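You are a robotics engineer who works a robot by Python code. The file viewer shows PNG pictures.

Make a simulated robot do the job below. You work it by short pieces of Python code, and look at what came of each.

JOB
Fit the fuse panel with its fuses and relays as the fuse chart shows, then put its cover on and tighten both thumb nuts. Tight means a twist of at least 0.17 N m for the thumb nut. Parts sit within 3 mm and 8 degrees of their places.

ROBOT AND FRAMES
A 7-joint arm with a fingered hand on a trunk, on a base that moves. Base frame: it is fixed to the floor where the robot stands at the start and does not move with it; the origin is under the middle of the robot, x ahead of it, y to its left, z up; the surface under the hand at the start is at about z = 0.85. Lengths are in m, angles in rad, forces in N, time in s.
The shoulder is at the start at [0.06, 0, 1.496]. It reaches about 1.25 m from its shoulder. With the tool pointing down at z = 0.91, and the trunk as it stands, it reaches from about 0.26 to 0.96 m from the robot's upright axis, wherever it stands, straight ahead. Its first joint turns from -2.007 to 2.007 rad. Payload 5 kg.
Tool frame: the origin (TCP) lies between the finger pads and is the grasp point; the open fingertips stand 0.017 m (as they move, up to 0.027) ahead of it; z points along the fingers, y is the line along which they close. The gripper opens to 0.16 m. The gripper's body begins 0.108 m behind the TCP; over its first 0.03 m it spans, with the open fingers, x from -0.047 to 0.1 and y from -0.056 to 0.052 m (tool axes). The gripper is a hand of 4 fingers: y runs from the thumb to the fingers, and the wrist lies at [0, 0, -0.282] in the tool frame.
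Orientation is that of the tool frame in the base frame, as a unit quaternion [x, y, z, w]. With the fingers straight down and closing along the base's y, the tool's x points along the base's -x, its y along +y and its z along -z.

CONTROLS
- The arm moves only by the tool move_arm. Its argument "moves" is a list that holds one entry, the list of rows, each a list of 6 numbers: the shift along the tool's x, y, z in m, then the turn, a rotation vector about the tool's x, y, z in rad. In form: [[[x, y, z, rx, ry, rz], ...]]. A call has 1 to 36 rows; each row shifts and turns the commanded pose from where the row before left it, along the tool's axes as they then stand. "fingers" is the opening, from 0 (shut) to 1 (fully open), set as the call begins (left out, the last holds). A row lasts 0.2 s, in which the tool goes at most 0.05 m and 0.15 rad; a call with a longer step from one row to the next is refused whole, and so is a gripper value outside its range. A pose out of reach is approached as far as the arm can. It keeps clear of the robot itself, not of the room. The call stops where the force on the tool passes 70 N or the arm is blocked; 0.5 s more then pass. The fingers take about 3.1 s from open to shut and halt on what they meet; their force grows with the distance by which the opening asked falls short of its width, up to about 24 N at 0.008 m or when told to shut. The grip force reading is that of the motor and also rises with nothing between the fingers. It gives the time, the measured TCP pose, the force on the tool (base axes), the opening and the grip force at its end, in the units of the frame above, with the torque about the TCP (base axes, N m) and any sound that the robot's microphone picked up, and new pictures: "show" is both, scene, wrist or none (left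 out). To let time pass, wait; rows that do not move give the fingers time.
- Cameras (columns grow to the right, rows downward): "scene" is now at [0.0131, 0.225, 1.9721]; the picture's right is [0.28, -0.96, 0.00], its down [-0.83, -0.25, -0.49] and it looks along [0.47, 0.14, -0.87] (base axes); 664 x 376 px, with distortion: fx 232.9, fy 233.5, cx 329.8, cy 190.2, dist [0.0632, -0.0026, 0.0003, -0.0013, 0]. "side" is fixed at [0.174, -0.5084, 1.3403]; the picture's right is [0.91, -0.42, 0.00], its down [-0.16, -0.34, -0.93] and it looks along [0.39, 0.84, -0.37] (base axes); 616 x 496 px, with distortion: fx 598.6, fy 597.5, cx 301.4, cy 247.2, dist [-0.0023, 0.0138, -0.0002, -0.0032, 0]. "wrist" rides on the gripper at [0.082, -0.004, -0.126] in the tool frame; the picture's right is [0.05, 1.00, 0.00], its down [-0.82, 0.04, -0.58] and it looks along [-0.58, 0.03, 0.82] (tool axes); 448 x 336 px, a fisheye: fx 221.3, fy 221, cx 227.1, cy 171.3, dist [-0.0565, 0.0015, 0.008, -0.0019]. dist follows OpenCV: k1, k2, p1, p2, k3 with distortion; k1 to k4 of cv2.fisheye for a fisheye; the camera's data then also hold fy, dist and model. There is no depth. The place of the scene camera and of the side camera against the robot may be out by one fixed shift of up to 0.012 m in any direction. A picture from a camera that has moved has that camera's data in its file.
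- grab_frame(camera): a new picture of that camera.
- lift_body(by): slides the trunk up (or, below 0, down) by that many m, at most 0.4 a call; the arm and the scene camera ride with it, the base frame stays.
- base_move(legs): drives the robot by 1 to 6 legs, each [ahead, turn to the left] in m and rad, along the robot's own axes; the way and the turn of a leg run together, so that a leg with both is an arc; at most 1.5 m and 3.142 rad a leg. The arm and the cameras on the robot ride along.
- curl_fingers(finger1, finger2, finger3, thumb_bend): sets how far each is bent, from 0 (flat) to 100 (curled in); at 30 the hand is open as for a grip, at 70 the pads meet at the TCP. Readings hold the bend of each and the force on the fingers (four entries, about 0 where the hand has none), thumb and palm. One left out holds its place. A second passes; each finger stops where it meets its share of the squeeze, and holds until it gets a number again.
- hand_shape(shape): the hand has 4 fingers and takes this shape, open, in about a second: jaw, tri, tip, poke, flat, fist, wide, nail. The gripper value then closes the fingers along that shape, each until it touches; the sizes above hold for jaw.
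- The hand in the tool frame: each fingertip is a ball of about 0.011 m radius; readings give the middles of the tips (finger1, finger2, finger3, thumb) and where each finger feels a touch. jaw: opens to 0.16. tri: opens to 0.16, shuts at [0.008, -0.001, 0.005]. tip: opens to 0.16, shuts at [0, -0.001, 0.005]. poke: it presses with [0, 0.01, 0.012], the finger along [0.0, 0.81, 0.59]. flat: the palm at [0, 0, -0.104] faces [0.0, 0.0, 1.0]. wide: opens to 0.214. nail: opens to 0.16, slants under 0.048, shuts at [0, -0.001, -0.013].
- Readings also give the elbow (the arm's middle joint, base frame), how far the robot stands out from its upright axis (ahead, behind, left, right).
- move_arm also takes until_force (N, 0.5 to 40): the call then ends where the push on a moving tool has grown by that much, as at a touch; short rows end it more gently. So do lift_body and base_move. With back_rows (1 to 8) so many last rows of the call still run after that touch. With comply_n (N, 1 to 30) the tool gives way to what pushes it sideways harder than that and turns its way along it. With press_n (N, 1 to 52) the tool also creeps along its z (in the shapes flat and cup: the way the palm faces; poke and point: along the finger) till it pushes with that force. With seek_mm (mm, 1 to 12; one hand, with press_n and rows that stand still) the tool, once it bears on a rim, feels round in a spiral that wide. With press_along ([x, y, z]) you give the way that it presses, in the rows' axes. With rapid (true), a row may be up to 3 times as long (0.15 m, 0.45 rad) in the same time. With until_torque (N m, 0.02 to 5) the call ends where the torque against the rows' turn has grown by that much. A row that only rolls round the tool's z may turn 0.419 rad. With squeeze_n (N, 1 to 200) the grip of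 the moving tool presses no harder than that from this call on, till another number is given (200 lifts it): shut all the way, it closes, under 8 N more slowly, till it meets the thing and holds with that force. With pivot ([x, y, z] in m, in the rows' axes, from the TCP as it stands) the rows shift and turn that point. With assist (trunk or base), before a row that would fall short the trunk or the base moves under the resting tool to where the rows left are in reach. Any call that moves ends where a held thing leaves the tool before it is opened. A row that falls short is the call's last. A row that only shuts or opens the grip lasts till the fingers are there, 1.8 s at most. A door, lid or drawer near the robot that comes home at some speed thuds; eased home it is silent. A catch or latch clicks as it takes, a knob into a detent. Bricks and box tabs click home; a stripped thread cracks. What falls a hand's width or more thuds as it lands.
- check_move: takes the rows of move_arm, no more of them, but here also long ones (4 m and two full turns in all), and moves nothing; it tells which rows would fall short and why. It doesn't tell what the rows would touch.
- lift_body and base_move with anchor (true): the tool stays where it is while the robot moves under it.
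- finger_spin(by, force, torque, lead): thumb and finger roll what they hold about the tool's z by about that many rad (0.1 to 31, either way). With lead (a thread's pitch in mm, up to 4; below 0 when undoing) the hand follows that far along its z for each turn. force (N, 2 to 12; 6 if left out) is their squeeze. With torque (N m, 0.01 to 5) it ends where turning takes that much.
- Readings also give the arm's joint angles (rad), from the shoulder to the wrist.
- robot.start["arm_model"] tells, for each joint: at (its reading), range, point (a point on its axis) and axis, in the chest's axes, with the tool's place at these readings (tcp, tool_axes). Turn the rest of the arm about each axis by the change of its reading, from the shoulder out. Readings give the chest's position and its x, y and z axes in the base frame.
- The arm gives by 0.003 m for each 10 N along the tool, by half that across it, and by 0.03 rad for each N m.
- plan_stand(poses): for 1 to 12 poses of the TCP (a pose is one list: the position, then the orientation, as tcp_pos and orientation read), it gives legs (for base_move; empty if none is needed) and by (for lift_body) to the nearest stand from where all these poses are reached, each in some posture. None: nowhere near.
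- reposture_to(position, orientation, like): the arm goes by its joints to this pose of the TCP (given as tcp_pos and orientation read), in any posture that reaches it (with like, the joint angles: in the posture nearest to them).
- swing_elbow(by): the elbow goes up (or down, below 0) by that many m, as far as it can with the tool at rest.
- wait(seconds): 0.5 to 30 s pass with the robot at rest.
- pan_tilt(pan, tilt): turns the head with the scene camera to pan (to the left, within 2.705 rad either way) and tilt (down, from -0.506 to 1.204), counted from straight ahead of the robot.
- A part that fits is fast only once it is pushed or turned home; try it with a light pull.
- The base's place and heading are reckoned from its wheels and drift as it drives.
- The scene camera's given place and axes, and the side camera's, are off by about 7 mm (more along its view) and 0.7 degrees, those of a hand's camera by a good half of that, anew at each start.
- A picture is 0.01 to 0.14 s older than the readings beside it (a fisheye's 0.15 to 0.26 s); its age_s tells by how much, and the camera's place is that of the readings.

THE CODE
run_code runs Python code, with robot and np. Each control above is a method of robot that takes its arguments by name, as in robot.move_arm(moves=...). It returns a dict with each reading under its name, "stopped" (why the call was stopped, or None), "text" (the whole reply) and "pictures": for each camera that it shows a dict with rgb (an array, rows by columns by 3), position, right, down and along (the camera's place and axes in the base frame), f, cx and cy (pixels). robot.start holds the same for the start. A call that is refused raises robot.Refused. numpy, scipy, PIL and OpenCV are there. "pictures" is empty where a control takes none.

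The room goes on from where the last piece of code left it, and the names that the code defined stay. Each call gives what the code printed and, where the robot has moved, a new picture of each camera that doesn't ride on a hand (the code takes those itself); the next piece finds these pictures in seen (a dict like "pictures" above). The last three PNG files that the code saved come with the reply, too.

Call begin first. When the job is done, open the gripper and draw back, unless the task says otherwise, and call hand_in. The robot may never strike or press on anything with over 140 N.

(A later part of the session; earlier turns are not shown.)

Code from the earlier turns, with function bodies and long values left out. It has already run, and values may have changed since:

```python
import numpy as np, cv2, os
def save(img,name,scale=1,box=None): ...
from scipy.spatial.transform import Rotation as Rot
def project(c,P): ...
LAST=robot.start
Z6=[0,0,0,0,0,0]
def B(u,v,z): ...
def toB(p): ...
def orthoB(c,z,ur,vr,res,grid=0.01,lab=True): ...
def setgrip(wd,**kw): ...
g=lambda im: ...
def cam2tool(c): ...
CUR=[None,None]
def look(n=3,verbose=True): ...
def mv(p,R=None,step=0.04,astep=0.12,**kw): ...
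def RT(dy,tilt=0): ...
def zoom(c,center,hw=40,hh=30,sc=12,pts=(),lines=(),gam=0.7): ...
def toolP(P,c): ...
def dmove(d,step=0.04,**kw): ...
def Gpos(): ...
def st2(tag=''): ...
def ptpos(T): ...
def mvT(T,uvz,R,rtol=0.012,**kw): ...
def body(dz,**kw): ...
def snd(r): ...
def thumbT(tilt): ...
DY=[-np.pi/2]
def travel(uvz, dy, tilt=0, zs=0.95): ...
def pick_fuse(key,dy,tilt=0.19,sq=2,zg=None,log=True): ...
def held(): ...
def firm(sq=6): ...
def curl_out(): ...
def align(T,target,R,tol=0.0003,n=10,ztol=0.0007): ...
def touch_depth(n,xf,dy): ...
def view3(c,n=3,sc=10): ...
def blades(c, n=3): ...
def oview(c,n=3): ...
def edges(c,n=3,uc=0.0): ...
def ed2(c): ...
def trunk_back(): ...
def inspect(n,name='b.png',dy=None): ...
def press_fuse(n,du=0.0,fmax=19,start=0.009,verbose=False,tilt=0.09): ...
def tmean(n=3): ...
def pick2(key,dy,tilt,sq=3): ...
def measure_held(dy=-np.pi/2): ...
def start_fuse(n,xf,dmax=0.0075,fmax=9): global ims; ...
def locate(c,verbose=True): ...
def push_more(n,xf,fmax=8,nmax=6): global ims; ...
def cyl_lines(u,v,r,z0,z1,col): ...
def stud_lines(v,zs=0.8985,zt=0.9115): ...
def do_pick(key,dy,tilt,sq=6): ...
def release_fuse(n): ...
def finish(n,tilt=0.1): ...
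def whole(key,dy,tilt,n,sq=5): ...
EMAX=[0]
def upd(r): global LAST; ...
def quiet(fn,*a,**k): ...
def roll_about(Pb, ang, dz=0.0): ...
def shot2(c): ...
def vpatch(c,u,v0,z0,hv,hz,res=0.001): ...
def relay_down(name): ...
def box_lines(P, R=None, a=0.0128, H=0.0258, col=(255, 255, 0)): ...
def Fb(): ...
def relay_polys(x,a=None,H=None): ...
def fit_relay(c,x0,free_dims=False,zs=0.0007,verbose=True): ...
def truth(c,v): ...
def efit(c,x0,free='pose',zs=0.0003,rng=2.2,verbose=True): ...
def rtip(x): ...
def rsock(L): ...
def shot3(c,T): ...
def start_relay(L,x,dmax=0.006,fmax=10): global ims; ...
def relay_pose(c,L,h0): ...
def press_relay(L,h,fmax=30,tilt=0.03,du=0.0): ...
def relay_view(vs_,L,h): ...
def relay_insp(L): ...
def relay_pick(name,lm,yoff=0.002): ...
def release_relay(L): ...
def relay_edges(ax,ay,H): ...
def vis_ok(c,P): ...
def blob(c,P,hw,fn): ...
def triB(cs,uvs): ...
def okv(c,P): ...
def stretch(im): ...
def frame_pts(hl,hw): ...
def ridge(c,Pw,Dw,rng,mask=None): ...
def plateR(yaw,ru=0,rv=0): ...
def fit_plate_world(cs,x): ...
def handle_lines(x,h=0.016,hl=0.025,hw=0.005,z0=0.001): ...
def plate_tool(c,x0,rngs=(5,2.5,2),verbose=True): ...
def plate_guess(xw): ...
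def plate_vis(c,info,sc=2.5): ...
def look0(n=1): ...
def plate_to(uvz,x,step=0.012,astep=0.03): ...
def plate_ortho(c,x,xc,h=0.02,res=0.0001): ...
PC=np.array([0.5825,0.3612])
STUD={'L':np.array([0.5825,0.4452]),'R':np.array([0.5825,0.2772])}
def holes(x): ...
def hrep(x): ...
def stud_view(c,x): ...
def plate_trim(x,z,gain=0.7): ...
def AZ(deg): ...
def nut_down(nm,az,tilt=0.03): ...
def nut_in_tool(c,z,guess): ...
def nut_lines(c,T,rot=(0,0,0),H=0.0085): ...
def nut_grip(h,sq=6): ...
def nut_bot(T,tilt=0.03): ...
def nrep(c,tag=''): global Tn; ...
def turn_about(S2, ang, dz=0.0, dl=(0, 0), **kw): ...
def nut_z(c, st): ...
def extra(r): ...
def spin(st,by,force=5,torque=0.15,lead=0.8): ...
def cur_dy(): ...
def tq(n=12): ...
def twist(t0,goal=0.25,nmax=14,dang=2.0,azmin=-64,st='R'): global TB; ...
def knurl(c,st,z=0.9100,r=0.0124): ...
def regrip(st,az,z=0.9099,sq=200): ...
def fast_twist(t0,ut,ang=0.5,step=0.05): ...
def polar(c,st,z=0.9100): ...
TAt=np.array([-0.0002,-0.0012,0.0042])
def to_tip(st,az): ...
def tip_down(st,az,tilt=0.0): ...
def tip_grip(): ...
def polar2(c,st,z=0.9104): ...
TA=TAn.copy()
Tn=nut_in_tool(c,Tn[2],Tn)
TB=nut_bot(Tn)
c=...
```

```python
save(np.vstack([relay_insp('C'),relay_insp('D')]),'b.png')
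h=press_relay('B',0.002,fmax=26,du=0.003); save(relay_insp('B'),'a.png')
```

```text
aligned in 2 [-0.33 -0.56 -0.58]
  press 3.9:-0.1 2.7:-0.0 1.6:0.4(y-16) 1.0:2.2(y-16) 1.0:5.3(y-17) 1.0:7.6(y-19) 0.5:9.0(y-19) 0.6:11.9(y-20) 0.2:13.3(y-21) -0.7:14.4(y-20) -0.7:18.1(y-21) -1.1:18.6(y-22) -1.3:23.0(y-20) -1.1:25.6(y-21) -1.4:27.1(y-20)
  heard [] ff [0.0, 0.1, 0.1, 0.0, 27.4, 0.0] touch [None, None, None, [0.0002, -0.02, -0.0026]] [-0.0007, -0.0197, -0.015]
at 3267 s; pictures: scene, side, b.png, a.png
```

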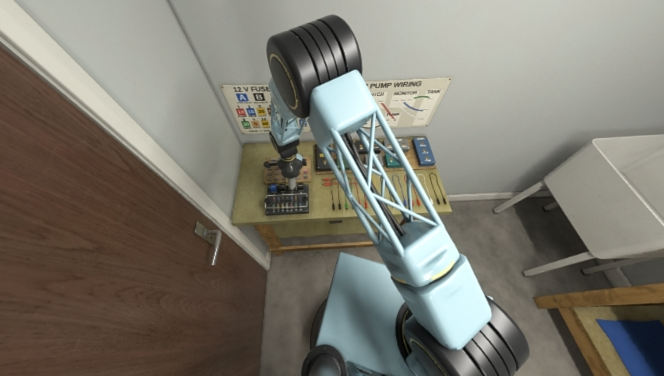

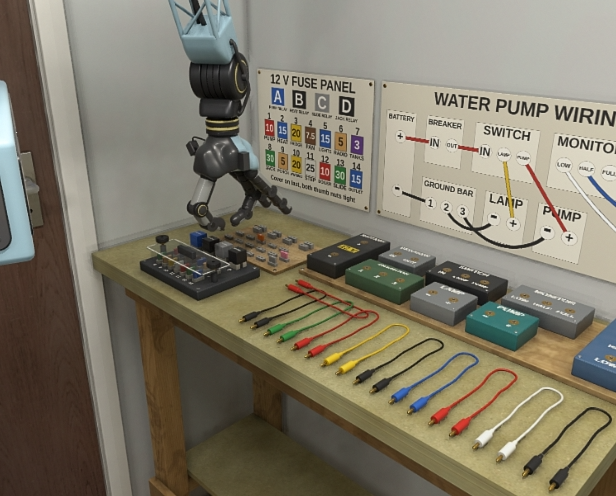

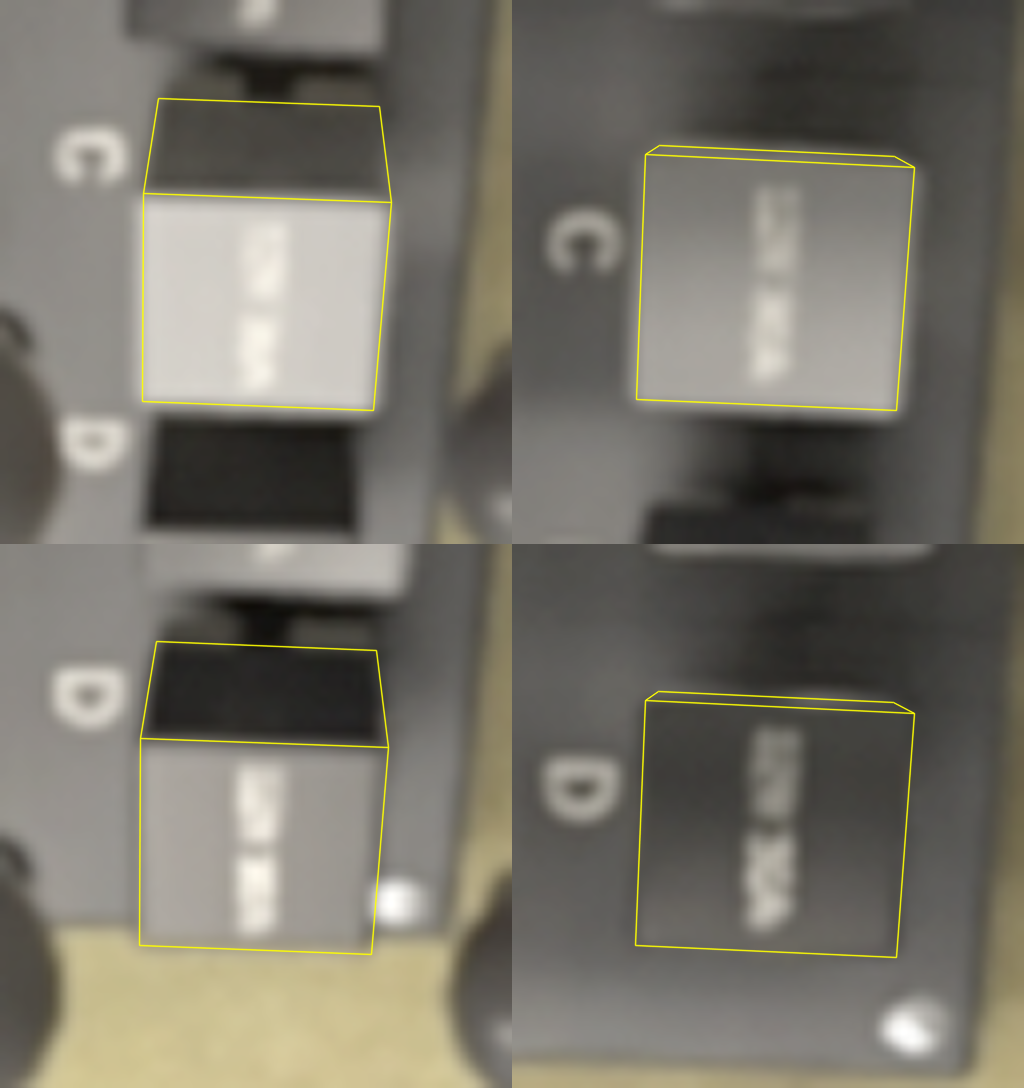

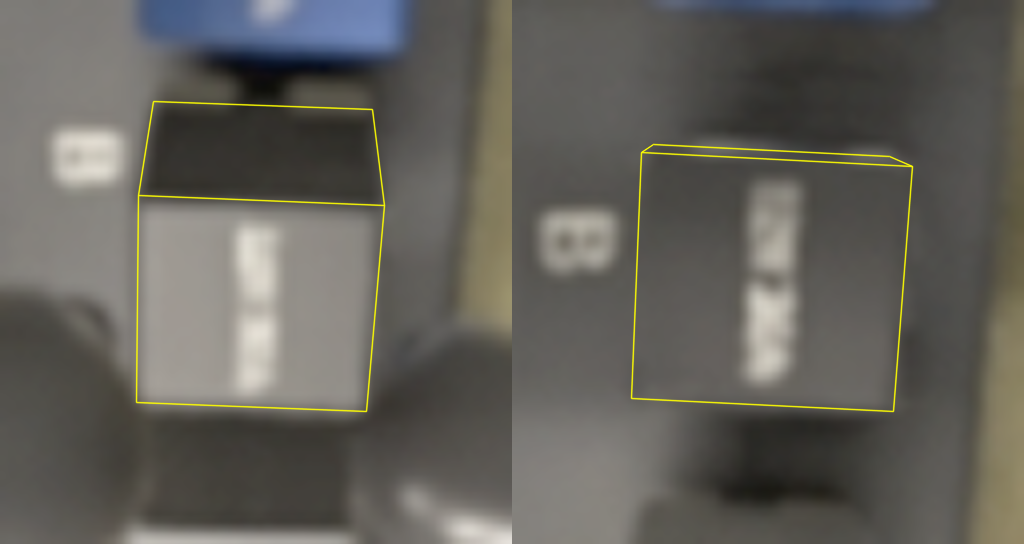

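```python
TA=TAt.copy(); TB=TA.copy()
dmove((0,0,0.02),step=0.01); look0()
travel((*STUD['L'],0.965),AZ(60),zs=0.965); look0()
upd(robot.hand_shape(shape='tip')); setgrip(0.032,squeeze_n=6); look0()
mvT(TA,np.array([*STUD['L'],0.925]),RT(AZ(60)),step=0.01); c=look0(3); print(nut_z(c,'L'))
def goaz(st,az,z):
    a0=np.degrees(cur_dy())+90; n=int(max(1,np.ceil(abs(az-a0)/100)))
    for i in range(1,n+1): r=mvT(TA,np.array([*STUD[st],z]),RT(AZ(a0+(az-a0)*i/n)),step=0.003,astep=0.14); assert not r['stopped']
    DY[0]=AZ(az)
def stroke(st,a0,a1,z,sq=6,ut=0.1):
    import io,contextlib
    with contextlib.redirect_stdout(io.StringIO()):
        goaz(st,a0,z); look0(); c=align(TA,np.array([*STUD[st],z]),RT(DY[0]),tol=0.0005,n=3,ztol=0.0005)
    assert max(LAST['finger forces'])<1.5, LAST['finger forces']
    upd(robot.move_arm(moves=[[Z6]],fingers=0.012/0.16,squeeze_n=sq)); upd(robot.wait(seconds=0.7)); f0=LAST['finger forces']
    P=CUR[0]+CUR[1].apply(TA); dR=Rot.from_rotvec([0,0,-np.radians(a0-a1)])
    r=mv(P+dR.apply(CUR[0]-P),dR*CUR[1],step=0.002,astep=0.1,until_torque=ut); s_=snd(r)
    t1,f1,_=tq(3); ff=LAST['finger forces']; bd=LAST['bend']; look0(); DY[0]=cur_dy(); a=np.degrees(DY[0])+90
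    setgrip(0.032); c=look0(2)
    print('az->%.0f'%a,'Tz %.3f'%t1[2],'F',f1.round(1),f0[1],f0[4],ff,bd[0],bd[2],'nut',nut_z(c,st),c['n'],r['stopped'],s_); return r,t1[2],c
for k in range(4):
    r,T_,c=stroke('L',120,30,0.9125)
    if r['stopped']: break
print(EMAX); save(zoom(c,project(c,toolP(TA,c))+[0,-8],60,44,8),'a.png')
```

```text
(np.float64(913.21), np.float64(0.05))
az->30 Tz 0.007 F [-0.5 -1.8 -0.4] 4.6 5.4 [0.0, 3.9, 0.0, 0.1, 5.3, 0.0] 18.0 27.0 nut (np.float64(913.09), np.float64(0.06)) 5 None []
az->30 Tz 0.007 F [-2.8 -2.  -0.2] 5.2 6.7 [0.0, 4.6, 0.0, 0.0, 7.7, 0.1] 22.0 27.0 nut (np.float64(912.72), np.float64(0.09)) 5 None []
az->30 Tz 0.033 F [-2.8 -1.9  0.4] 4.8 5.5 [0.1, 4.2, 0.0, 0.1, 7.3, 0.0] 27.0 27.0 nut (np.float64(913.1), np.float64(0.1)) 5 None []
az->30 Tz 0.017 F [-1.5 -1.4 -0. ] 4.6 6.1 [0.0, 4.1, 0.0, 0.1, 6.0, 0.1] 27.0 23.0 nut (np.float64(912.48), np.float64(0.07)) 5 None []
[np.float64(0.40777540013424324)]
at 3345 s; pictures: scene, side, a.png
```

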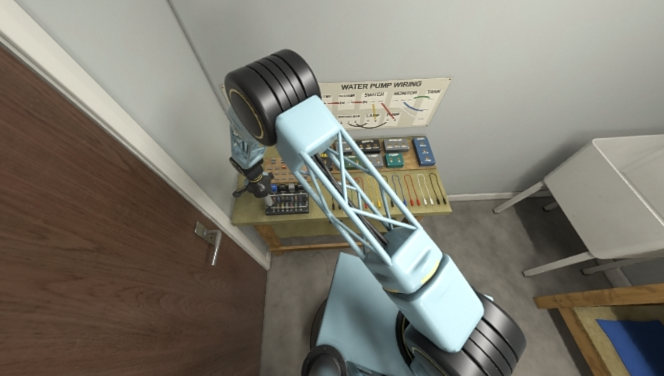

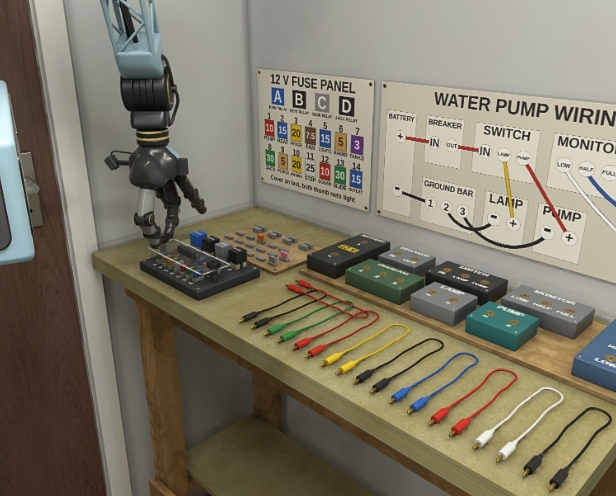

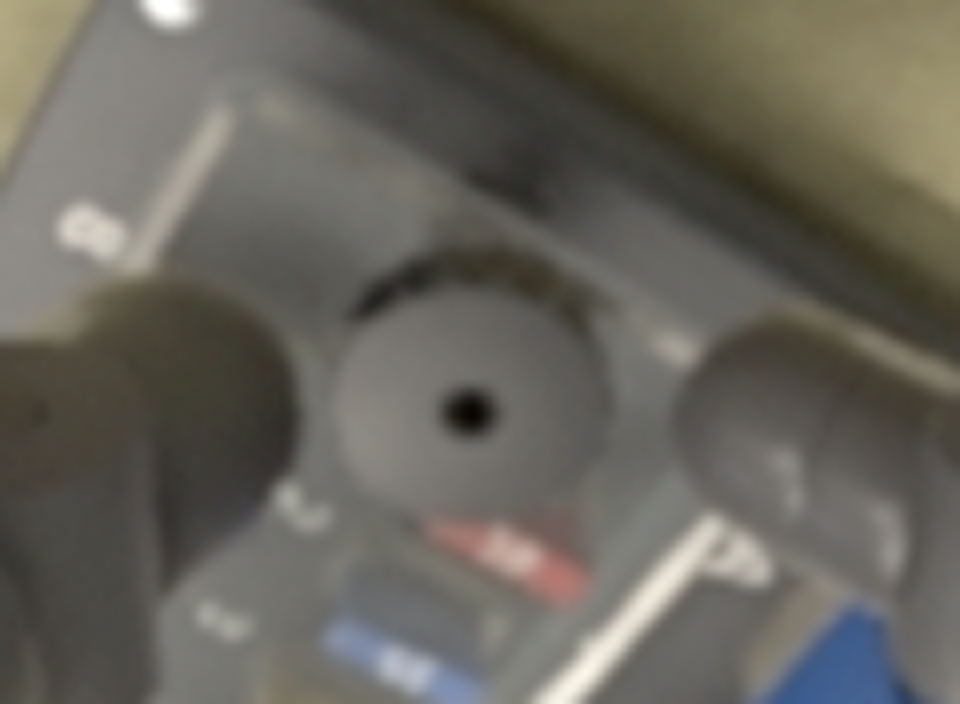

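```python
for k in range(14):
    r,T_,c=stroke('L',120,30,0.9120 if k<3 else 0.9118)
    if r['stopped'] or T_>0.06: break
print(EMAX); save(zoom(c,project(c,toolP(TA,c))+[0,-8],60,44,8),'a.png')
```

```text
az->30 Tz 0.053 F [-1.7 -0.8  0.1] 5.4 5.3 [0.1, 4.2, 0.1, 0.0, 5.8, 0.1] 26.0 15.0 nut (np.float64(912.35), np.float64(0.08)) 6 None []
az->30 Tz 0.020 F [-2.4 -1.2  0.1] 4.7 4.9 [0.1, 3.6, 0.1, 0.0, 6.2, 0.0] 27.0 19.0 nut (np.float64(912.17), np.float64(0.01)) 5 None []
az->30 Tz 0.030 F [-3.3 -1.9  1.4] 4.2 6.3 [0.1, 3.8, 0.0, 0.1, 7.7, 0.0] 26.0 27.0 nut (np.float64(912.15), np.float64(0.13)) 5 None []
az->30 Tz 0.030 F [-2.5 -0.8  1. ] 3.9 4.9 [0.1, 3.8, 0.0, 0.1, 6.6, 0.0] 26.0 27.0 nut (np.float64(911.8), np.float64(0.1)) 6 None []
az->30 Tz 0.020 F [-3.  -0.2  0.3] 4.9 5.2 [0.1, 4.5, 0.0, 0.0, 7.1, 0.0] 27.0 26.0 nut (np.float64(911.6), np.float64(0.04)) 6 None []
az->30 Tz 0.033 F [ 0.3 -3.8  0.2] 5.2 6.4 [0.1, 4.1, 0.0, 0.1, 5.5, 0.0] 28.0 26.0 nut (np.float64(911.38), np.float64(0.07)) 5 None []
az->30 Tz 0.030 F [ 0.  -2.2  0.3] 4.4 5.5 [0.1, 4.6, 0.0, 0.0, 6.1, 0.0] 27.0 26.0 nut (np.float64(911.26), np.float64(0.07)) 5 None []
az->30 Tz 0.013 F [-0.5 -1.6  1.1] 4.8 5.8 [0.0, 4.8, 0.0, 0.1, 5.9, 0.0] 27.0 26.0 nut (np.float64(911.18), np.float64(0.04)) 6 None []
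az->30 Tz 0.017 F [-0.8 -1.1  1.2] 4.5 5.9 [0.0, 4.8, 0.0, 0.0, 5.8, 0.0] 23.0 27.0 nut (np.float64(910.87), np.float64(0.11)) 6 None []
az->30 Tz 0.030 F [-1.3 -3.8  1. ] 5.3 6.5 [0.1, 4.7, 0.1, 0.1, 8.3, 0.0] 27.0 27.0 nut (np.float64(910.7), np.float64(0.08)) 5 None []
az->31 Tz 0.037 F [-1.3 -1.1  0. ] 5.6 5.8 [0.0, 4.3, 0.0, 0.0, 5.8, 0.0] 16.0 26.0 nut (np.float64(910.53), np.float64(0.0)) 6 None []
az->30 Tz 0.130 F [-0.4 -2.5  3.2] 4.8 6.7 [0.0, 5.3, 0.1, 0.1, 7.4, 0.0] 27.0 26.0 nut (np.float64(910.96), np.float64(0.16)) 6 None []
[np.float64(0.40777540013424324)]
at 3545 s; pictures: scene, side, a.png
```

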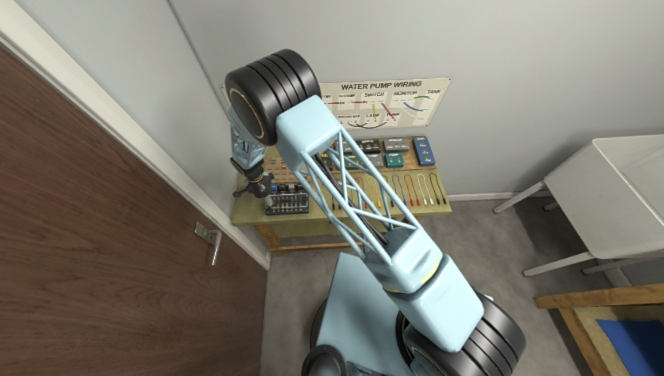

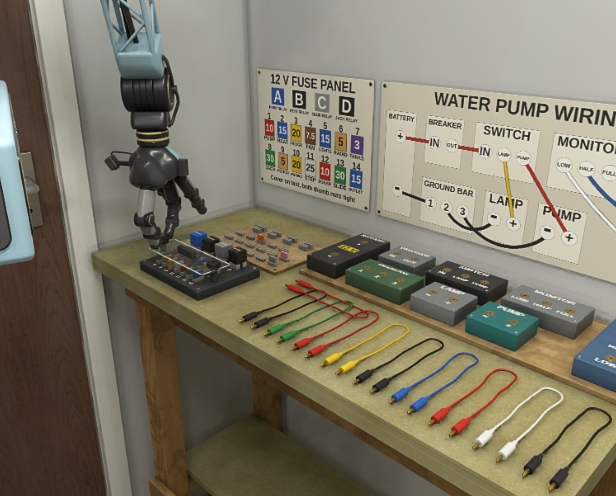

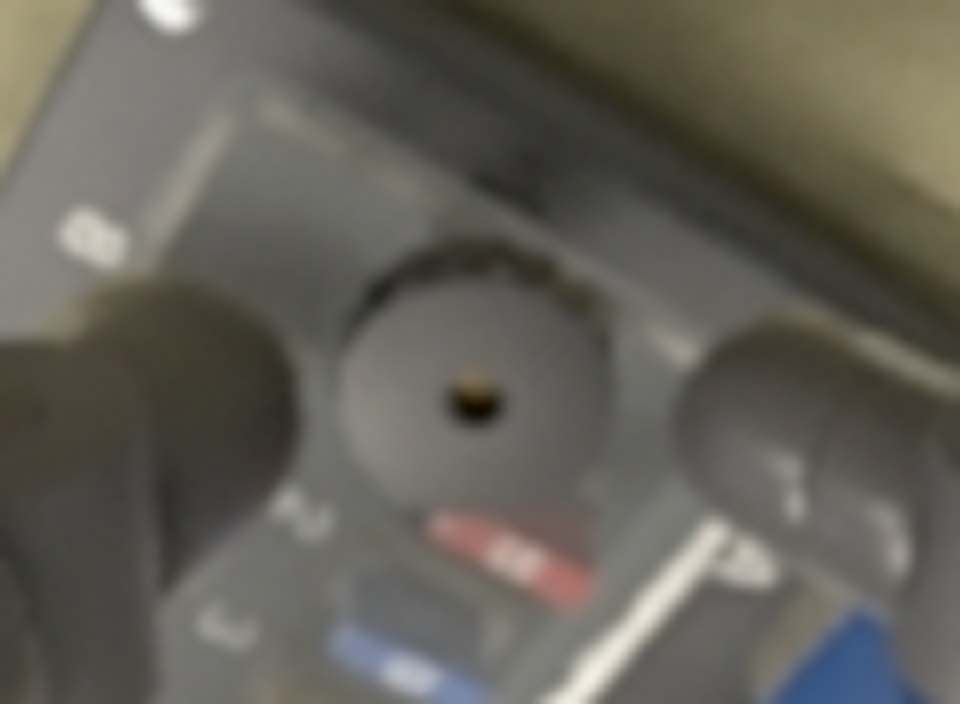

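```python
goaz('L',105,0.9125); look0(); align(TA,np.array([*STUD['L'],0.9117]),RT(DY[0]),tol=0.0004,n=6,ztol=0.0003); cE=look0(6)
t0,pre=tip_grip()
log=twist(t0,goal=0.232,nmax=20,dang=3.5,azmin=33)
```

```text
aligned in 5 [-0.35 -0.22 -0.05]
closed [581.8 446.7 920.2] w 0.02 g 23.7 mF [-0.49, -0.2, 1.08] [26.0, 67.0, 23.0, 65.0] [0.1, 20.2, 0.0, 0.0, 19.7, 0.0] tips [0.0006, 0.0188, 0.0054] [0.0, -0.0221, 0.0041] touch [None, [-0.0011, 0.0106, 0.0078], None, [0.0008, -0.0134, 0.0076]]
  pre-torque [-0.011 -0.013  0.06 ] [ 0.  -0.1  1.3] [582.1 445.2 912. ]
az 101.5 Tz 0.063 F [-1.4  3.1  9.9] [0.0, 14.4, 0.1, 0.0, 14.9, 0.1] [None, [-0.0001, 0.0091, 0.0149], None, [0.001, -0.0152, 0.0144]] []
az 98.0 Tz 0.118 F [-1.   3.3 11.1] [0.0, 13.2, 0.0, 0.0, 13.2, 0.1] [None, [-0.0011, 0.009, 0.0135], None, [0.0017, -0.0145, 0.0138]] []
az 94.5 Tz 0.121 F [-1.6  3.8 11. ] [0.1, 12.8, 0.0, 0.0, 12.5, 0.0] [None, [-0.0006, 0.0089, 0.0143], None, [0.0014, -0.0143, 0.0148]] []
az 91.0 Tz 0.108 F [-1.   3.8 11.1] [0.0, 12.7, 0.0, 0.0, 11.7, 0.0] [None, [-0.0007, 0.0091, 0.0141], None, [0.0016, -0.0153, 0.0144]] []
az 87.5 Tz 0.112 F [-1.4  4.3 10.9] [0.0, 13.2, 0.0, 0.1, 10.6, 0.0] [None, [-0.0012, 0.009, 0.0133], None, [0.0011, -0.0146, 0.014]] []
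az 84.0 Tz 0.145 F [-1.2  2.7 11.3] [0.0, 12.4, 0.0, 0.0, 12.8, 0.0] [None, [0.0, 0.0087, 0.0135], None, [0.0013, -0.0147, 0.014]] []
az 80.5 Tz 0.137 F [ 1.8  3.5 11. ] [0.0, 12.6, 0.1, 0.0, 13.2, 0.0] [None, [-0.0009, 0.0091, 0.0141], None, [0.0014, -0.0146, 0.014]] []
az 77.0 Tz 0.130 F [-0.1  4.4 11.7] [0.0, 13.4, 0.0, 0.1, 13.1, 0.0] [None, [-0.0005, 0.0085, 0.0142], None, [0.0002, -0.0154, 0.0137]] []
az 73.5 Tz 0.126 F [ 1.5  2.4 11.8] [0.0, 11.9, 0.1, 0.0, 13.0, 0.1] [None, [0.0013, 0.0095, 0.0141], None, [-0.0006, -0.0148, 0.014]] []
az 70.0 Tz 0.085 F [ 0.8  2.6 11.8] [0.1, 11.5, 0.1, 0.1, 12.1, 0.0] [None, [0.0006, 0.0095, 0.0138], None, [-0.0003, -0.0149, 0.0144]] []
az 66.5 Tz 0.087 F [ 1.5  2.2 14.3] [0.0, 12.3, 0.0, 0.0, 13.1, 0.1] [None, [0.0008, 0.0097, 0.0134], None, [-0.0003, -0.0151, 0.0143]] []
az 63.0 Tz 0.117 F [ 2.6  0.1 14.2] [0.0, 10.3, 0.0, 0.0, 15.1, 0.1] [None, [0.0023, 0.0091, 0.0146], None, [-0.0003, -0.0151, 0.0137]] []
az 59.5 Tz 0.110 F [ 2.7  0.3 14.1] [0.1, 10.0, 0.0, 0.0, 15.4, 0.0] [None, [0.0021, 0.0088, 0.0138], None, [-0.001, -0.0153, 0.0131]] []
az 56.0 Tz 0.095 F [ 3.4  0.5 13.7] [0.0, 10.7, 0.1, 0.0, 13.2, 0.0] [None, [0.0003, 0.0091, 0.014], None, [-0.0001, -0.0147, 0.014]] []
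az 52.5 Tz 0.148 F [ 3.2  2.4 11.6] [0.0, 11.7, 0.1, 0.0, 12.5, 0.0] [None, [-0.0027, 0.0093, 0.0147], None, [0.0012, -0.0145, 0.014]] []
az 49.0 Tz 0.177 F [ 2.7  2.7 13.7] [0.0, 13.5, 0.0, 0.0, 12.7, 0.1] [None, [-0.0015, 0.009, 0.0133], None, [0.0021, -0.0147, 0.0137]] []
az 45.5 Tz 0.153 F [ 3.7  1.8 13.5] [0.1, 12.9, 0.0, 0.1, 13.8, 0.0] [None, [-0.0021, 0.0085, 0.014], None, [0.0013, -0.0158, 0.0139]] []
az 42.0 Tz 0.170 F [ 3.8  1.8 13.5] [0.1, 13.2, 0.1, 0.1, 13.9, 0.0] [None, [-0.0023, 0.0087, 0.0137], None, [0.0017, -0.0152, 0.0136]] []
az 38.5 Tz 0.185 F [ 3.5  0.9 13.8] [0.0, 13.3, 0.0, 0.0, 13.5, 0.0] [None, [-0.0023, 0.0093, 0.0139], None, [0.001, -0.0143, 0.0144]] []
az 35.0 Tz 0.193 F [ 2.9  0.3 13.8] [0.0, 11.7, 0.0, 0.0, 15.8, 0.1] [None, [-0.0017, 0.0092, 0.0149], None, [0.0008, -0.0146, 0.0146]] []
at 3663 s; pictures: scene, side
```

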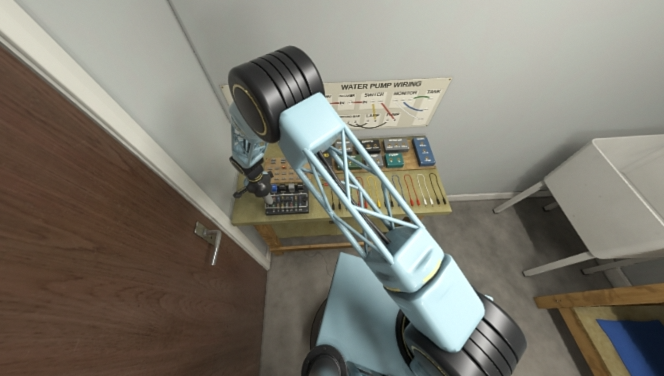

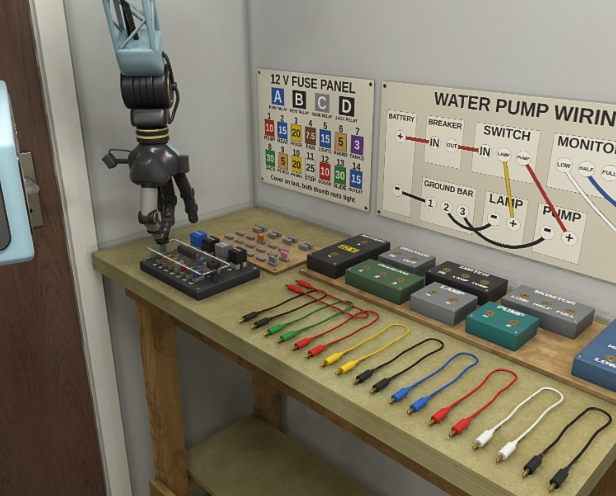

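```python
c1=look0(3); st2(); print(LAST['fingertips'],(ptpos(TA)*1e3).round(1))
setgrip(0.032); c=look0(4); st2(); print((ptpos(TA)*1e3).round(1),nut_z(c,'L'))
save(np.hstack([zoom(q,project(q,toolP(TA,q))+[0,-4],44,40,7) for q in (c1,c)]),'a.png')
```

```text
[585.6 447.3 925.8] w 0.0161 g 12.6 mF [2.71, 1.18, 13.65] [27.0, 70.0, 26.0, 67.0] [0.1, 11.8, 0.0, 0.1, 15.6, 0.0] tips [-0.0003, 0.0123, 0.0037] [-0.0004, -0.0153, 0.0011] touch [None, [-0.0018, 0.0089, 0.0153], None, [0.0008, -0.015, 0.0135]]
[[0.0298, 0.094, 0.0037], [-0.0003, 0.0123, 0.0037], [-0.0299, 0.0956, 0.004], [-0.0004, -0.0153, 0.0011]] [584.3 446.5 917.6]
 [586.4 447.8 925.9] w 0.0323 g 0.1 mF [-0.08, 0.07, -0.15] [1.0, 62.0, 1.0, 62.0] [0.0, 0.0, 0.1, 0.1, 0.0, 0.0] tips [-0.0001, 0.0254, 0.0057] [-0.0002, -0.0291, 0.004] touch None
[585.2 447.  917.7] (np.float64(910.4), np.float64(0.08))
at 3667 s; pictures: scene, side, a.png
```

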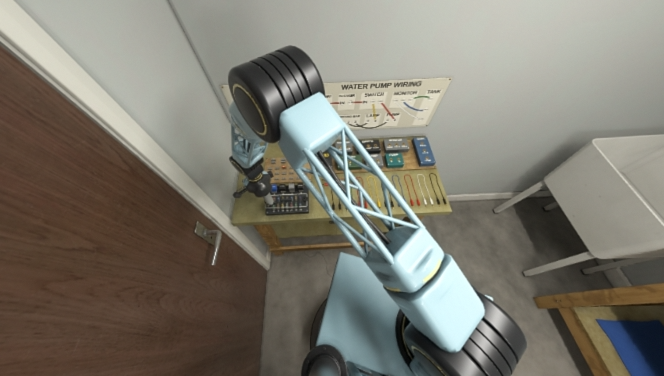

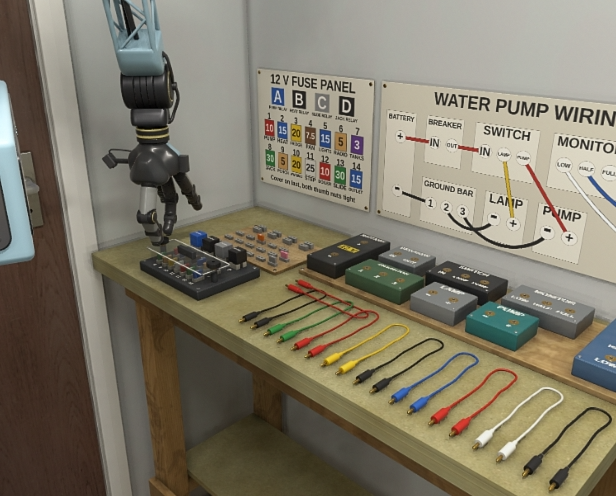

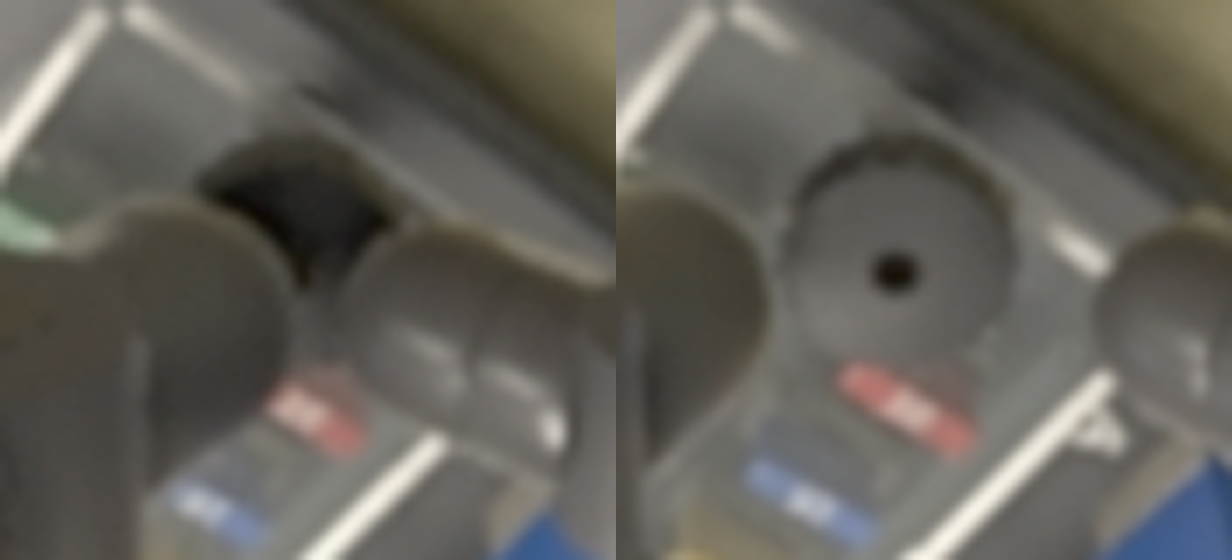

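```python
def twist2(t0,goal=0.232,nmax=20,dang=3.0,azmin=30):
    log=[]
    for k in range(nmax):
        r=turn_about(None,np.radians(dang)); s_=snd(r); t1,f1,sd=tq(10); ff=LAST['finger forces']; a=np.degrees(DY[0])+90; t_=LAST.get('touch')
        print('az %.1f Tz %.3f'%(a,t1[2]-t0[2]),'F',f1.round(1),ff,t_[1],t_[3],s_,r['stopped'],LAST['tcp_pos'][2])
        log.append(t1[2]-t0[2])
        if log[-1]>goal or max(ff[0],ff[2])>0.6 or r['stopped'] or a<azmin or s_ or f1[2]>8: break
    return log
goaz('L',70,0.9150); look0(); tip_down('L',70); cF=look0(6)
t0,f0,sd=tq(12); print(f0)
setgrip(0.012,squeeze_n=18); upd(robot.wait(seconds=0.5)); look0(); st2('closed'); t1,f1,sd=tq(8); print('  pre-torque',(t1-t0).round(3),f1.round(1),(ptpos(TA)*1e3).round(1))
log=twist2(t0)
```

```text
aligned in 4 [-0.05 -0.03 -0.18]
   [582.7 444.8 913.1] [0.0, 0.1, 0.1, 0.0, 0.0, 0.0] None
   [582.9 445.1 912.8] [0.1, 0.0, 0.0, 0.0, 0.0, 0.0] None
   [583.1 445.4 911.5] [0.1, 0.1, 0.1, 0.0, 0.1, 0.1] None
   [583.1 445.4 911.5] [0.0, 0.1, 0.0, 0.0, 0.1, 0.0] None
   [583.2 444.7 910.2] [0.0, 0.0, 0.1, 0.0, 0.2, 0.0] None
   [583.2 444.7 910.2] [0.1, 0.0, 0.1, 0.0, 0.1, 0.0] None
   [582.7 445.1 910.3] [0.0, 0.1, 0.1, 0.0, 4.1, 0.1] [None, None, None, [-0.0019, -0.0325, 0.0179]]
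[-0.4308 -0.1605  3.485 ]
closed [583.5 446.2 918. ] w 0.0213 g 17.9 mF [0.2, -0.29, 2.55] [26.0, 66.0, 24.0, 65.0] [0.0, 15.3, 0.1, 0.0, 17.6, 0.0] tips [-0.0003, 0.0191, 0.0061] [0.0001, -0.0226, 0.0028] touch [None, [-0.002, 0.0123, 0.0068], None, [0.0009, -0.015, 0.0067]]
  pre-torque [-0.015  0.001  0.089] [-0.1 -0.3  2.7] [582.8 444.8 909.8]
az 67.0 Tz 0.133 F [ 0.2 -1.3  0.9] [0.0, 15.6, 0.0, 0.0, 17.1, 0.1] [-0.0011, 0.0116, 0.0061] [0.0018, -0.0135, 0.0063] [] None 0.9152
az 64.0 Tz 0.141 F [ 0.5 -2.1  0.8] [0.0, 16.1, 0.0, 0.0, 18.0, 0.0] [-0.0001, 0.012, 0.0061] [0.0007, -0.0126, 0.0061] [] None 0.9152
az 61.0 Tz 0.140 F [ 0.2 -2.4  0.9] [0.0, 15.5, 0.0, 0.1, 18.3, 0.1] [0.0009, 0.0115, 0.0062] [0.0002, -0.0133, 0.0064] [] None 0.9133
az 58.0 Tz 0.136 F [ 1.8 -1.7  3. ] [0.1, 16.7, 0.0, 0.1, 18.2, 0.0] [0.0015, 0.0113, 0.0057] [-0.0003, -0.0126, 0.0052] [] None 0.9131
az 55.0 Tz 0.127 F [ 0.3 -3.9  3.6] [0.0, 15.6, 0.0, 0.0, 19.3, 0.0] [0.0012, 0.0112, 0.005] [0.0004, -0.0123, 0.0046] [] None 0.9131
az 52.0 Tz 0.119 F [ 1.3 -3.1  3.7] [0.0, 15.3, 0.0, 0.0, 17.6, 0.0] [0.0008, 0.0116, 0.0058] [-0.0014, -0.0128, 0.0046] [] None 0.9131
az 49.0 Tz 0.099 F [ 0.3 -4.6  4.1] [0.0, 14.6, 0.0, 0.1, 19.5, 0.0] [0.0007, 0.0122, 0.0056] [-0.0011, -0.0126, 0.0062] [] None 0.913
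az 46.0 Tz 0.052 F [ 0.7 -2.4  3.5] [0.0, 14.9, 0.0, 0.0, 16.1, 0.1] [0.0007, 0.0119, 0.0058] [-0.0012, -0.0132, 0.0046] [] None 0.9129
az 43.0 Tz 0.086 F [-0.1 -1.1  1.2] [0.1, 14.4, 0.0, 0.0, 15.4, 0.0] [0.0004, 0.0111, 0.0058] [-0.0008, -0.0122, 0.0058] [] None 0.9134
az 40.0 Tz 0.147 F [-0.6 -0.8  3.2] [0.0, 15.1, 0.0, 0.0, 16.5, 0.0] [-0.0001, 0.011, 0.0054] [0.0002, -0.0118, 0.0051] [] None 0.913
az 37.0 Tz 0.170 F [-0.7 -1.   3.5] [0.0, 15.1, 0.0, 0.0, 16.8, 0.0] [-0.0005, 0.0103, 0.0059] [0.0004, -0.0117, 0.0054] [] None 0.913
az 34.0 Tz 0.197 F [-0.5 -0.7  2. ] [0.0, 15.3, 0.0, 0.0, 16.4, 0.1] [0.0002, 0.0114, 0.006] [0.0013, -0.0137, 0.0063] [] None 0.9133
az 31.0 Tz 0.205 F [-0.4 -0.8  2. ] [0.0, 15.7, 0.1, 0.1, 16.7, 0.0] [-0.002, 0.0106, 0.0061] [0.0009, -0.0133, 0.0062] [] None 0.9133
az 28.0 Tz 0.209 F [-0.1 -2.   3.5] [0.0, 16.1, 0.0, 0.1, 17.5, 0.0] [-0.0006, 0.0109, 0.0057] [0.001, -0.013, 0.0055] [] None 0.9132
at 3780 s; pictures: scene, side
```

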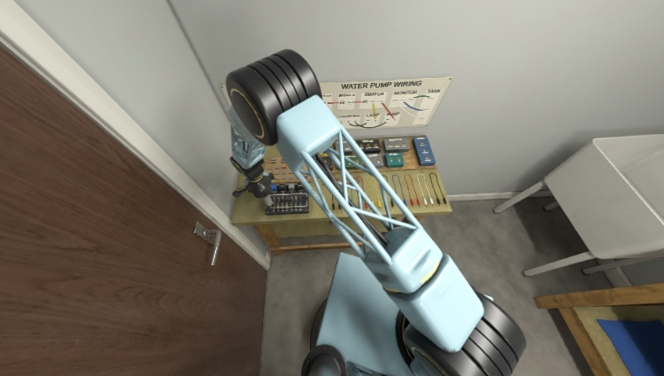

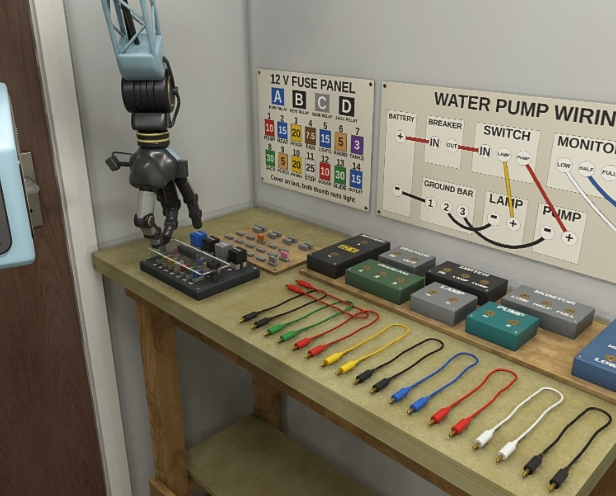

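```python
upd(robot.move_arm(moves=[[Z6]*3],squeeze_n=200)); upd(robot.wait(seconds=1)); t1,f1,sd=tq(10); look0(); st2('full'); print((t1-t0).round(3),f1.round(1),(ptpos(TA)*1e3).round(1))
if f1[2]>1.5:
    body(0.0006); t1,f1,sd=tq(10); look0(); st2('eased'); print((t1-t0).round(3),f1.round(1),(ptpos(TA)*1e3).round(1))
log=twist2(t0,goal=0.24,nmax=4,dang=2.0,azmin=21)
```

```text
full [583.5 446.2 918.1] w 0.0212 g 23.8 mF [0.3, -2.35, 3.64] [26.0, 66.0, 27.0, 65.0] [0.0, 21.0, 0.0, 0.1, 22.8, 0.1] tips [-0.0005, 0.0193, 0.0052] [0.0002, -0.022, 0.0042] touch [None, [-0.0008, 0.0112, 0.0062], None, [0.0006, -0.0127, 0.0057]]
[0.064 0.043 0.225] [-0.5 -2.1  3.4] [582.1 445.6 910. ]
eased [583.6 446.1 918.3] w 0.0215 g 24.2 mF [0.19, -1.17, 1.75] [26.0, 66.0, 27.0, 65.0] [0.1, 21.0, 0.0, 0.0, 21.8, 0.0] tips [-0.0005, 0.0193, 0.0052] [0.0002, -0.022, 0.0042] touch [None, [-0.0008, 0.0113, 0.0058], None, [0.0013, -0.013, 0.0065]]
[0.072 0.034 0.211] [-0.2 -1.5  1.7] [582.1 445.5 910.1]
az 26.0 Tz 0.215 F [-0.1 -1.3  1.9] [0.0, 20.9, 0.0, 0.0, 21.7, 0.0] [-0.0012, 0.0109, 0.0056] [0.0008, -0.0127, 0.0068] [] None 0.9135
az 24.0 Tz 0.243 F [-1.1 -0.6  3.4] [0.1, 21.6, 0.0, 0.1, 23.2, 0.0] [-0.0005, 0.0107, 0.0066] [0.0007, -0.0121, 0.0067] [] None 0.9133
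at 3805 s; pictures: scene, side
```

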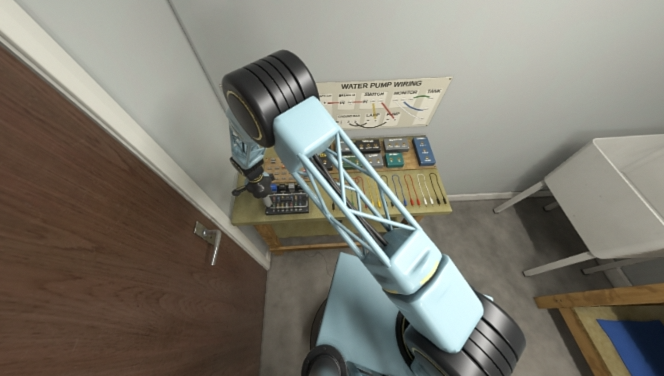

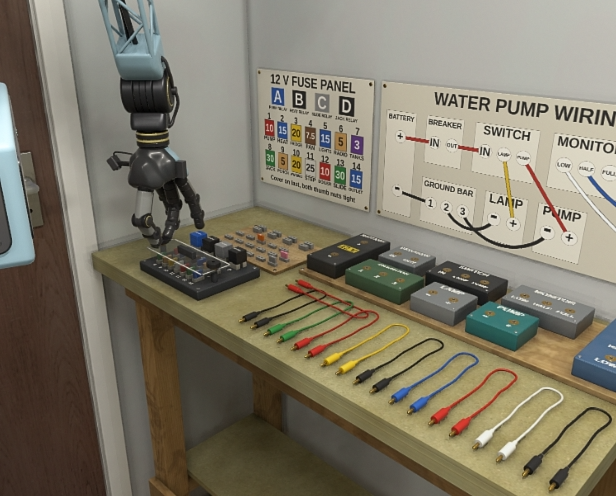

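```python
def tq_touch(n=16):
    T_=[];F_=[];H=[]
    for i in range(n):
        upd(robot.wait(seconds=0.5)); T_.append(LAST['wrist_torque'][2]); F_.append(LAST['mean force']); t_=LAST.get('touch'); H.append([t_[1],t_[3]])
    print('  Tz %.3f +- %.3f'%(np.mean(T_)-t0[2],np.std(T_)/np.sqrt(n)),'F',toB(np.mean(F_,0)).round(1),'touch',(np.mean(H,0)*1e3).round(1).tolist(),LAST['finger forces'],LAST['tcp_pos'][2]); return np.mean(T_)-t0[2],np.mean(F_,0)[2]
T_,Fz=tq_touch()
for k in range(3):
    body(0.0006); T_,Fz=tq_touch(10)
    if Fz<0: break
look0()
for k in range(2):
    if T_>0.235: break
    turn_about(None,np.radians(1.5)); T_,Fz=tq_touch()
print(np.degrees(cur_dy())+90)
```

```text
Tz 0.237 +- 0.005 F [-1.1 -0.6  3.4] touch [[-1.0, 11.0, 6.0], [1.1, -13.0, 6.0]] [0.0, 21.5, 0.0, 0.0, 23.2, 0.1] 0.9133
  Tz 0.216 +- 0.004 F [-0.7 -0.8  1.9] touch [[-1.1, 11.0, 6.0], [1.0, -13.0, 6.1]] [0.0, 20.9, 0.1, 0.0, 21.9, 0.0] 0.9148
  Tz 0.233 +- 0.005 F [-0.3 -1.   1.4] touch [[-0.9, 10.9, 6.1], [1.1, -13.0, 5.9]] [0.0, 20.9, 0.0, 0.0, 21.7, 0.1] 0.9149
  Tz 0.203 +- 0.004 F [-0.2 -0.8 -0.3] touch [[-0.8, 11.0, 7.0], [1.2, -13.0, 7.0]] [0.0, 19.7, 0.0, 0.0, 20.5, 0.0] 0.9159
  Tz 0.084 +- 0.006 F [4.9 0.9 9. ] touch [[-1.8, 9.1, 14.0], [-0.1, -15.0, 14.0]] [0.1, 14.0, 0.0, 0.0, 14.5, 0.0] 0.9207
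  Tz 0.189 +- 0.004 F [ 3.6  1.6 10.5] touch [[-2.0, 9.1, 14.0], [0.0, -15.0, 14.0]] [0.0, 14.4, 0.0, 0.0, 15.1, 0.1] 0.9207
21.353872712809462
at 3848 s; pictures: scene, side
```

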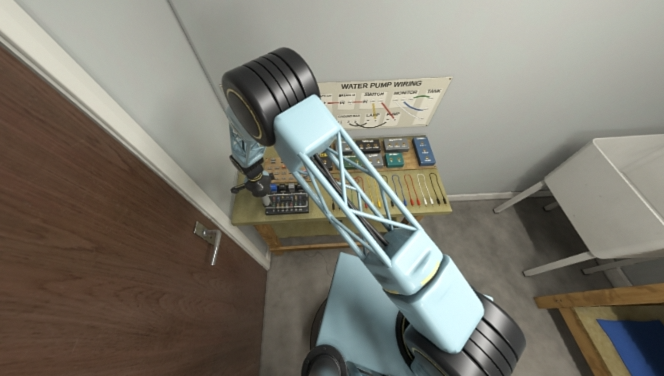

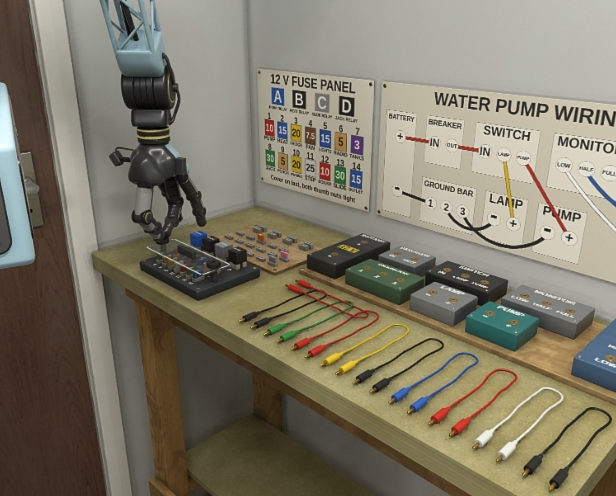

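```python
setgrip(0.036); look0(); st2(); dmove((0,0,0.02),step=0.005); look0(); dmove((0,0,0.02),step=0.01); look0(); trunk_back(); look0(); DY[0]=cur_dy()
setgrip(0.07)
FV=[]
for (u,v) in [(0.5825,0.44),(0.5825,0.365),(0.5825,0.30),(0.5825,0.25),(0.5825,0.195),(0.62,0.27),(0.74,0.27)]:
    travel((u,v,0.965),AZ(0),zs=0.965); FV.append(look(5,False))
for c in FV[:3]:
    xc_,info=plate_tool(c,np.r_[cam2tool(c)[1].inv().apply(B(*PC,0.897)-cam2tool(c)[0]),(cam2tool(c)[1].inv()*plateR(0)).as_rotvec()],verbose=False)
    print('cover centre',toB(toolP(xc_[:3],c)).round(4),'rot',np.degrees((plateR(0).inv()*cam2tool(c)[1]*Rot.from_rotvec(xc_[3:])).as_rotvec()).round(2),int(info[1].sum()))
save(np.hstack([g(orthoB(FV[1],0.891,(0.53,0.69),(0.395,0.47),0.0002,0)),g(orthoB(FV[2],0.891,(0.53,0.69),(0.345,0.395),0.0002,0)),g(orthoB(FV[3],0.891,(0.53,0.69),(0.25,0.345),0.0002,0))]),'a.png')
save(FV[-1]['rgb'],'b.png',2.5)
save(np.vstack([np.hstack([zoom(c,project(c,B(*STUD[st],0.908)),24,24,8,lines=cyl_lines(*STUD[st],0.012,0.902,0.9103,(255,255,0))) for c in cs]) for st,cs in (('L',(FV[0],FV[1])),('R',(FV[3],FV[4])))]),'c.png')
```

```text
[585.7 448.1 924.3] w 0.0369 g 0.1 mF [-0.44, 0.02, 0.26] [1.0, 61.0, 2.0, 60.0] [0.1, 0.0, 0.0, 0.0, 0.0, 0.1] tips [-0.0002, 0.0279, 0.0058] [0.0, -0.0307, 0.0037] touch None
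cover centre [0.5823 0.3605 0.896 ] rot [-0.23 -0.03  0.52] 57
cover centre [0.5824 0.3611 0.8958] rot [-0.6  -0.27  0.57] 56
cover centre [0.5824 0.3617 0.8962] rot [-0.26 -0.21  0.61] 41
at 3869 s; pictures: scene, side, a.png, b.png, c.png
```

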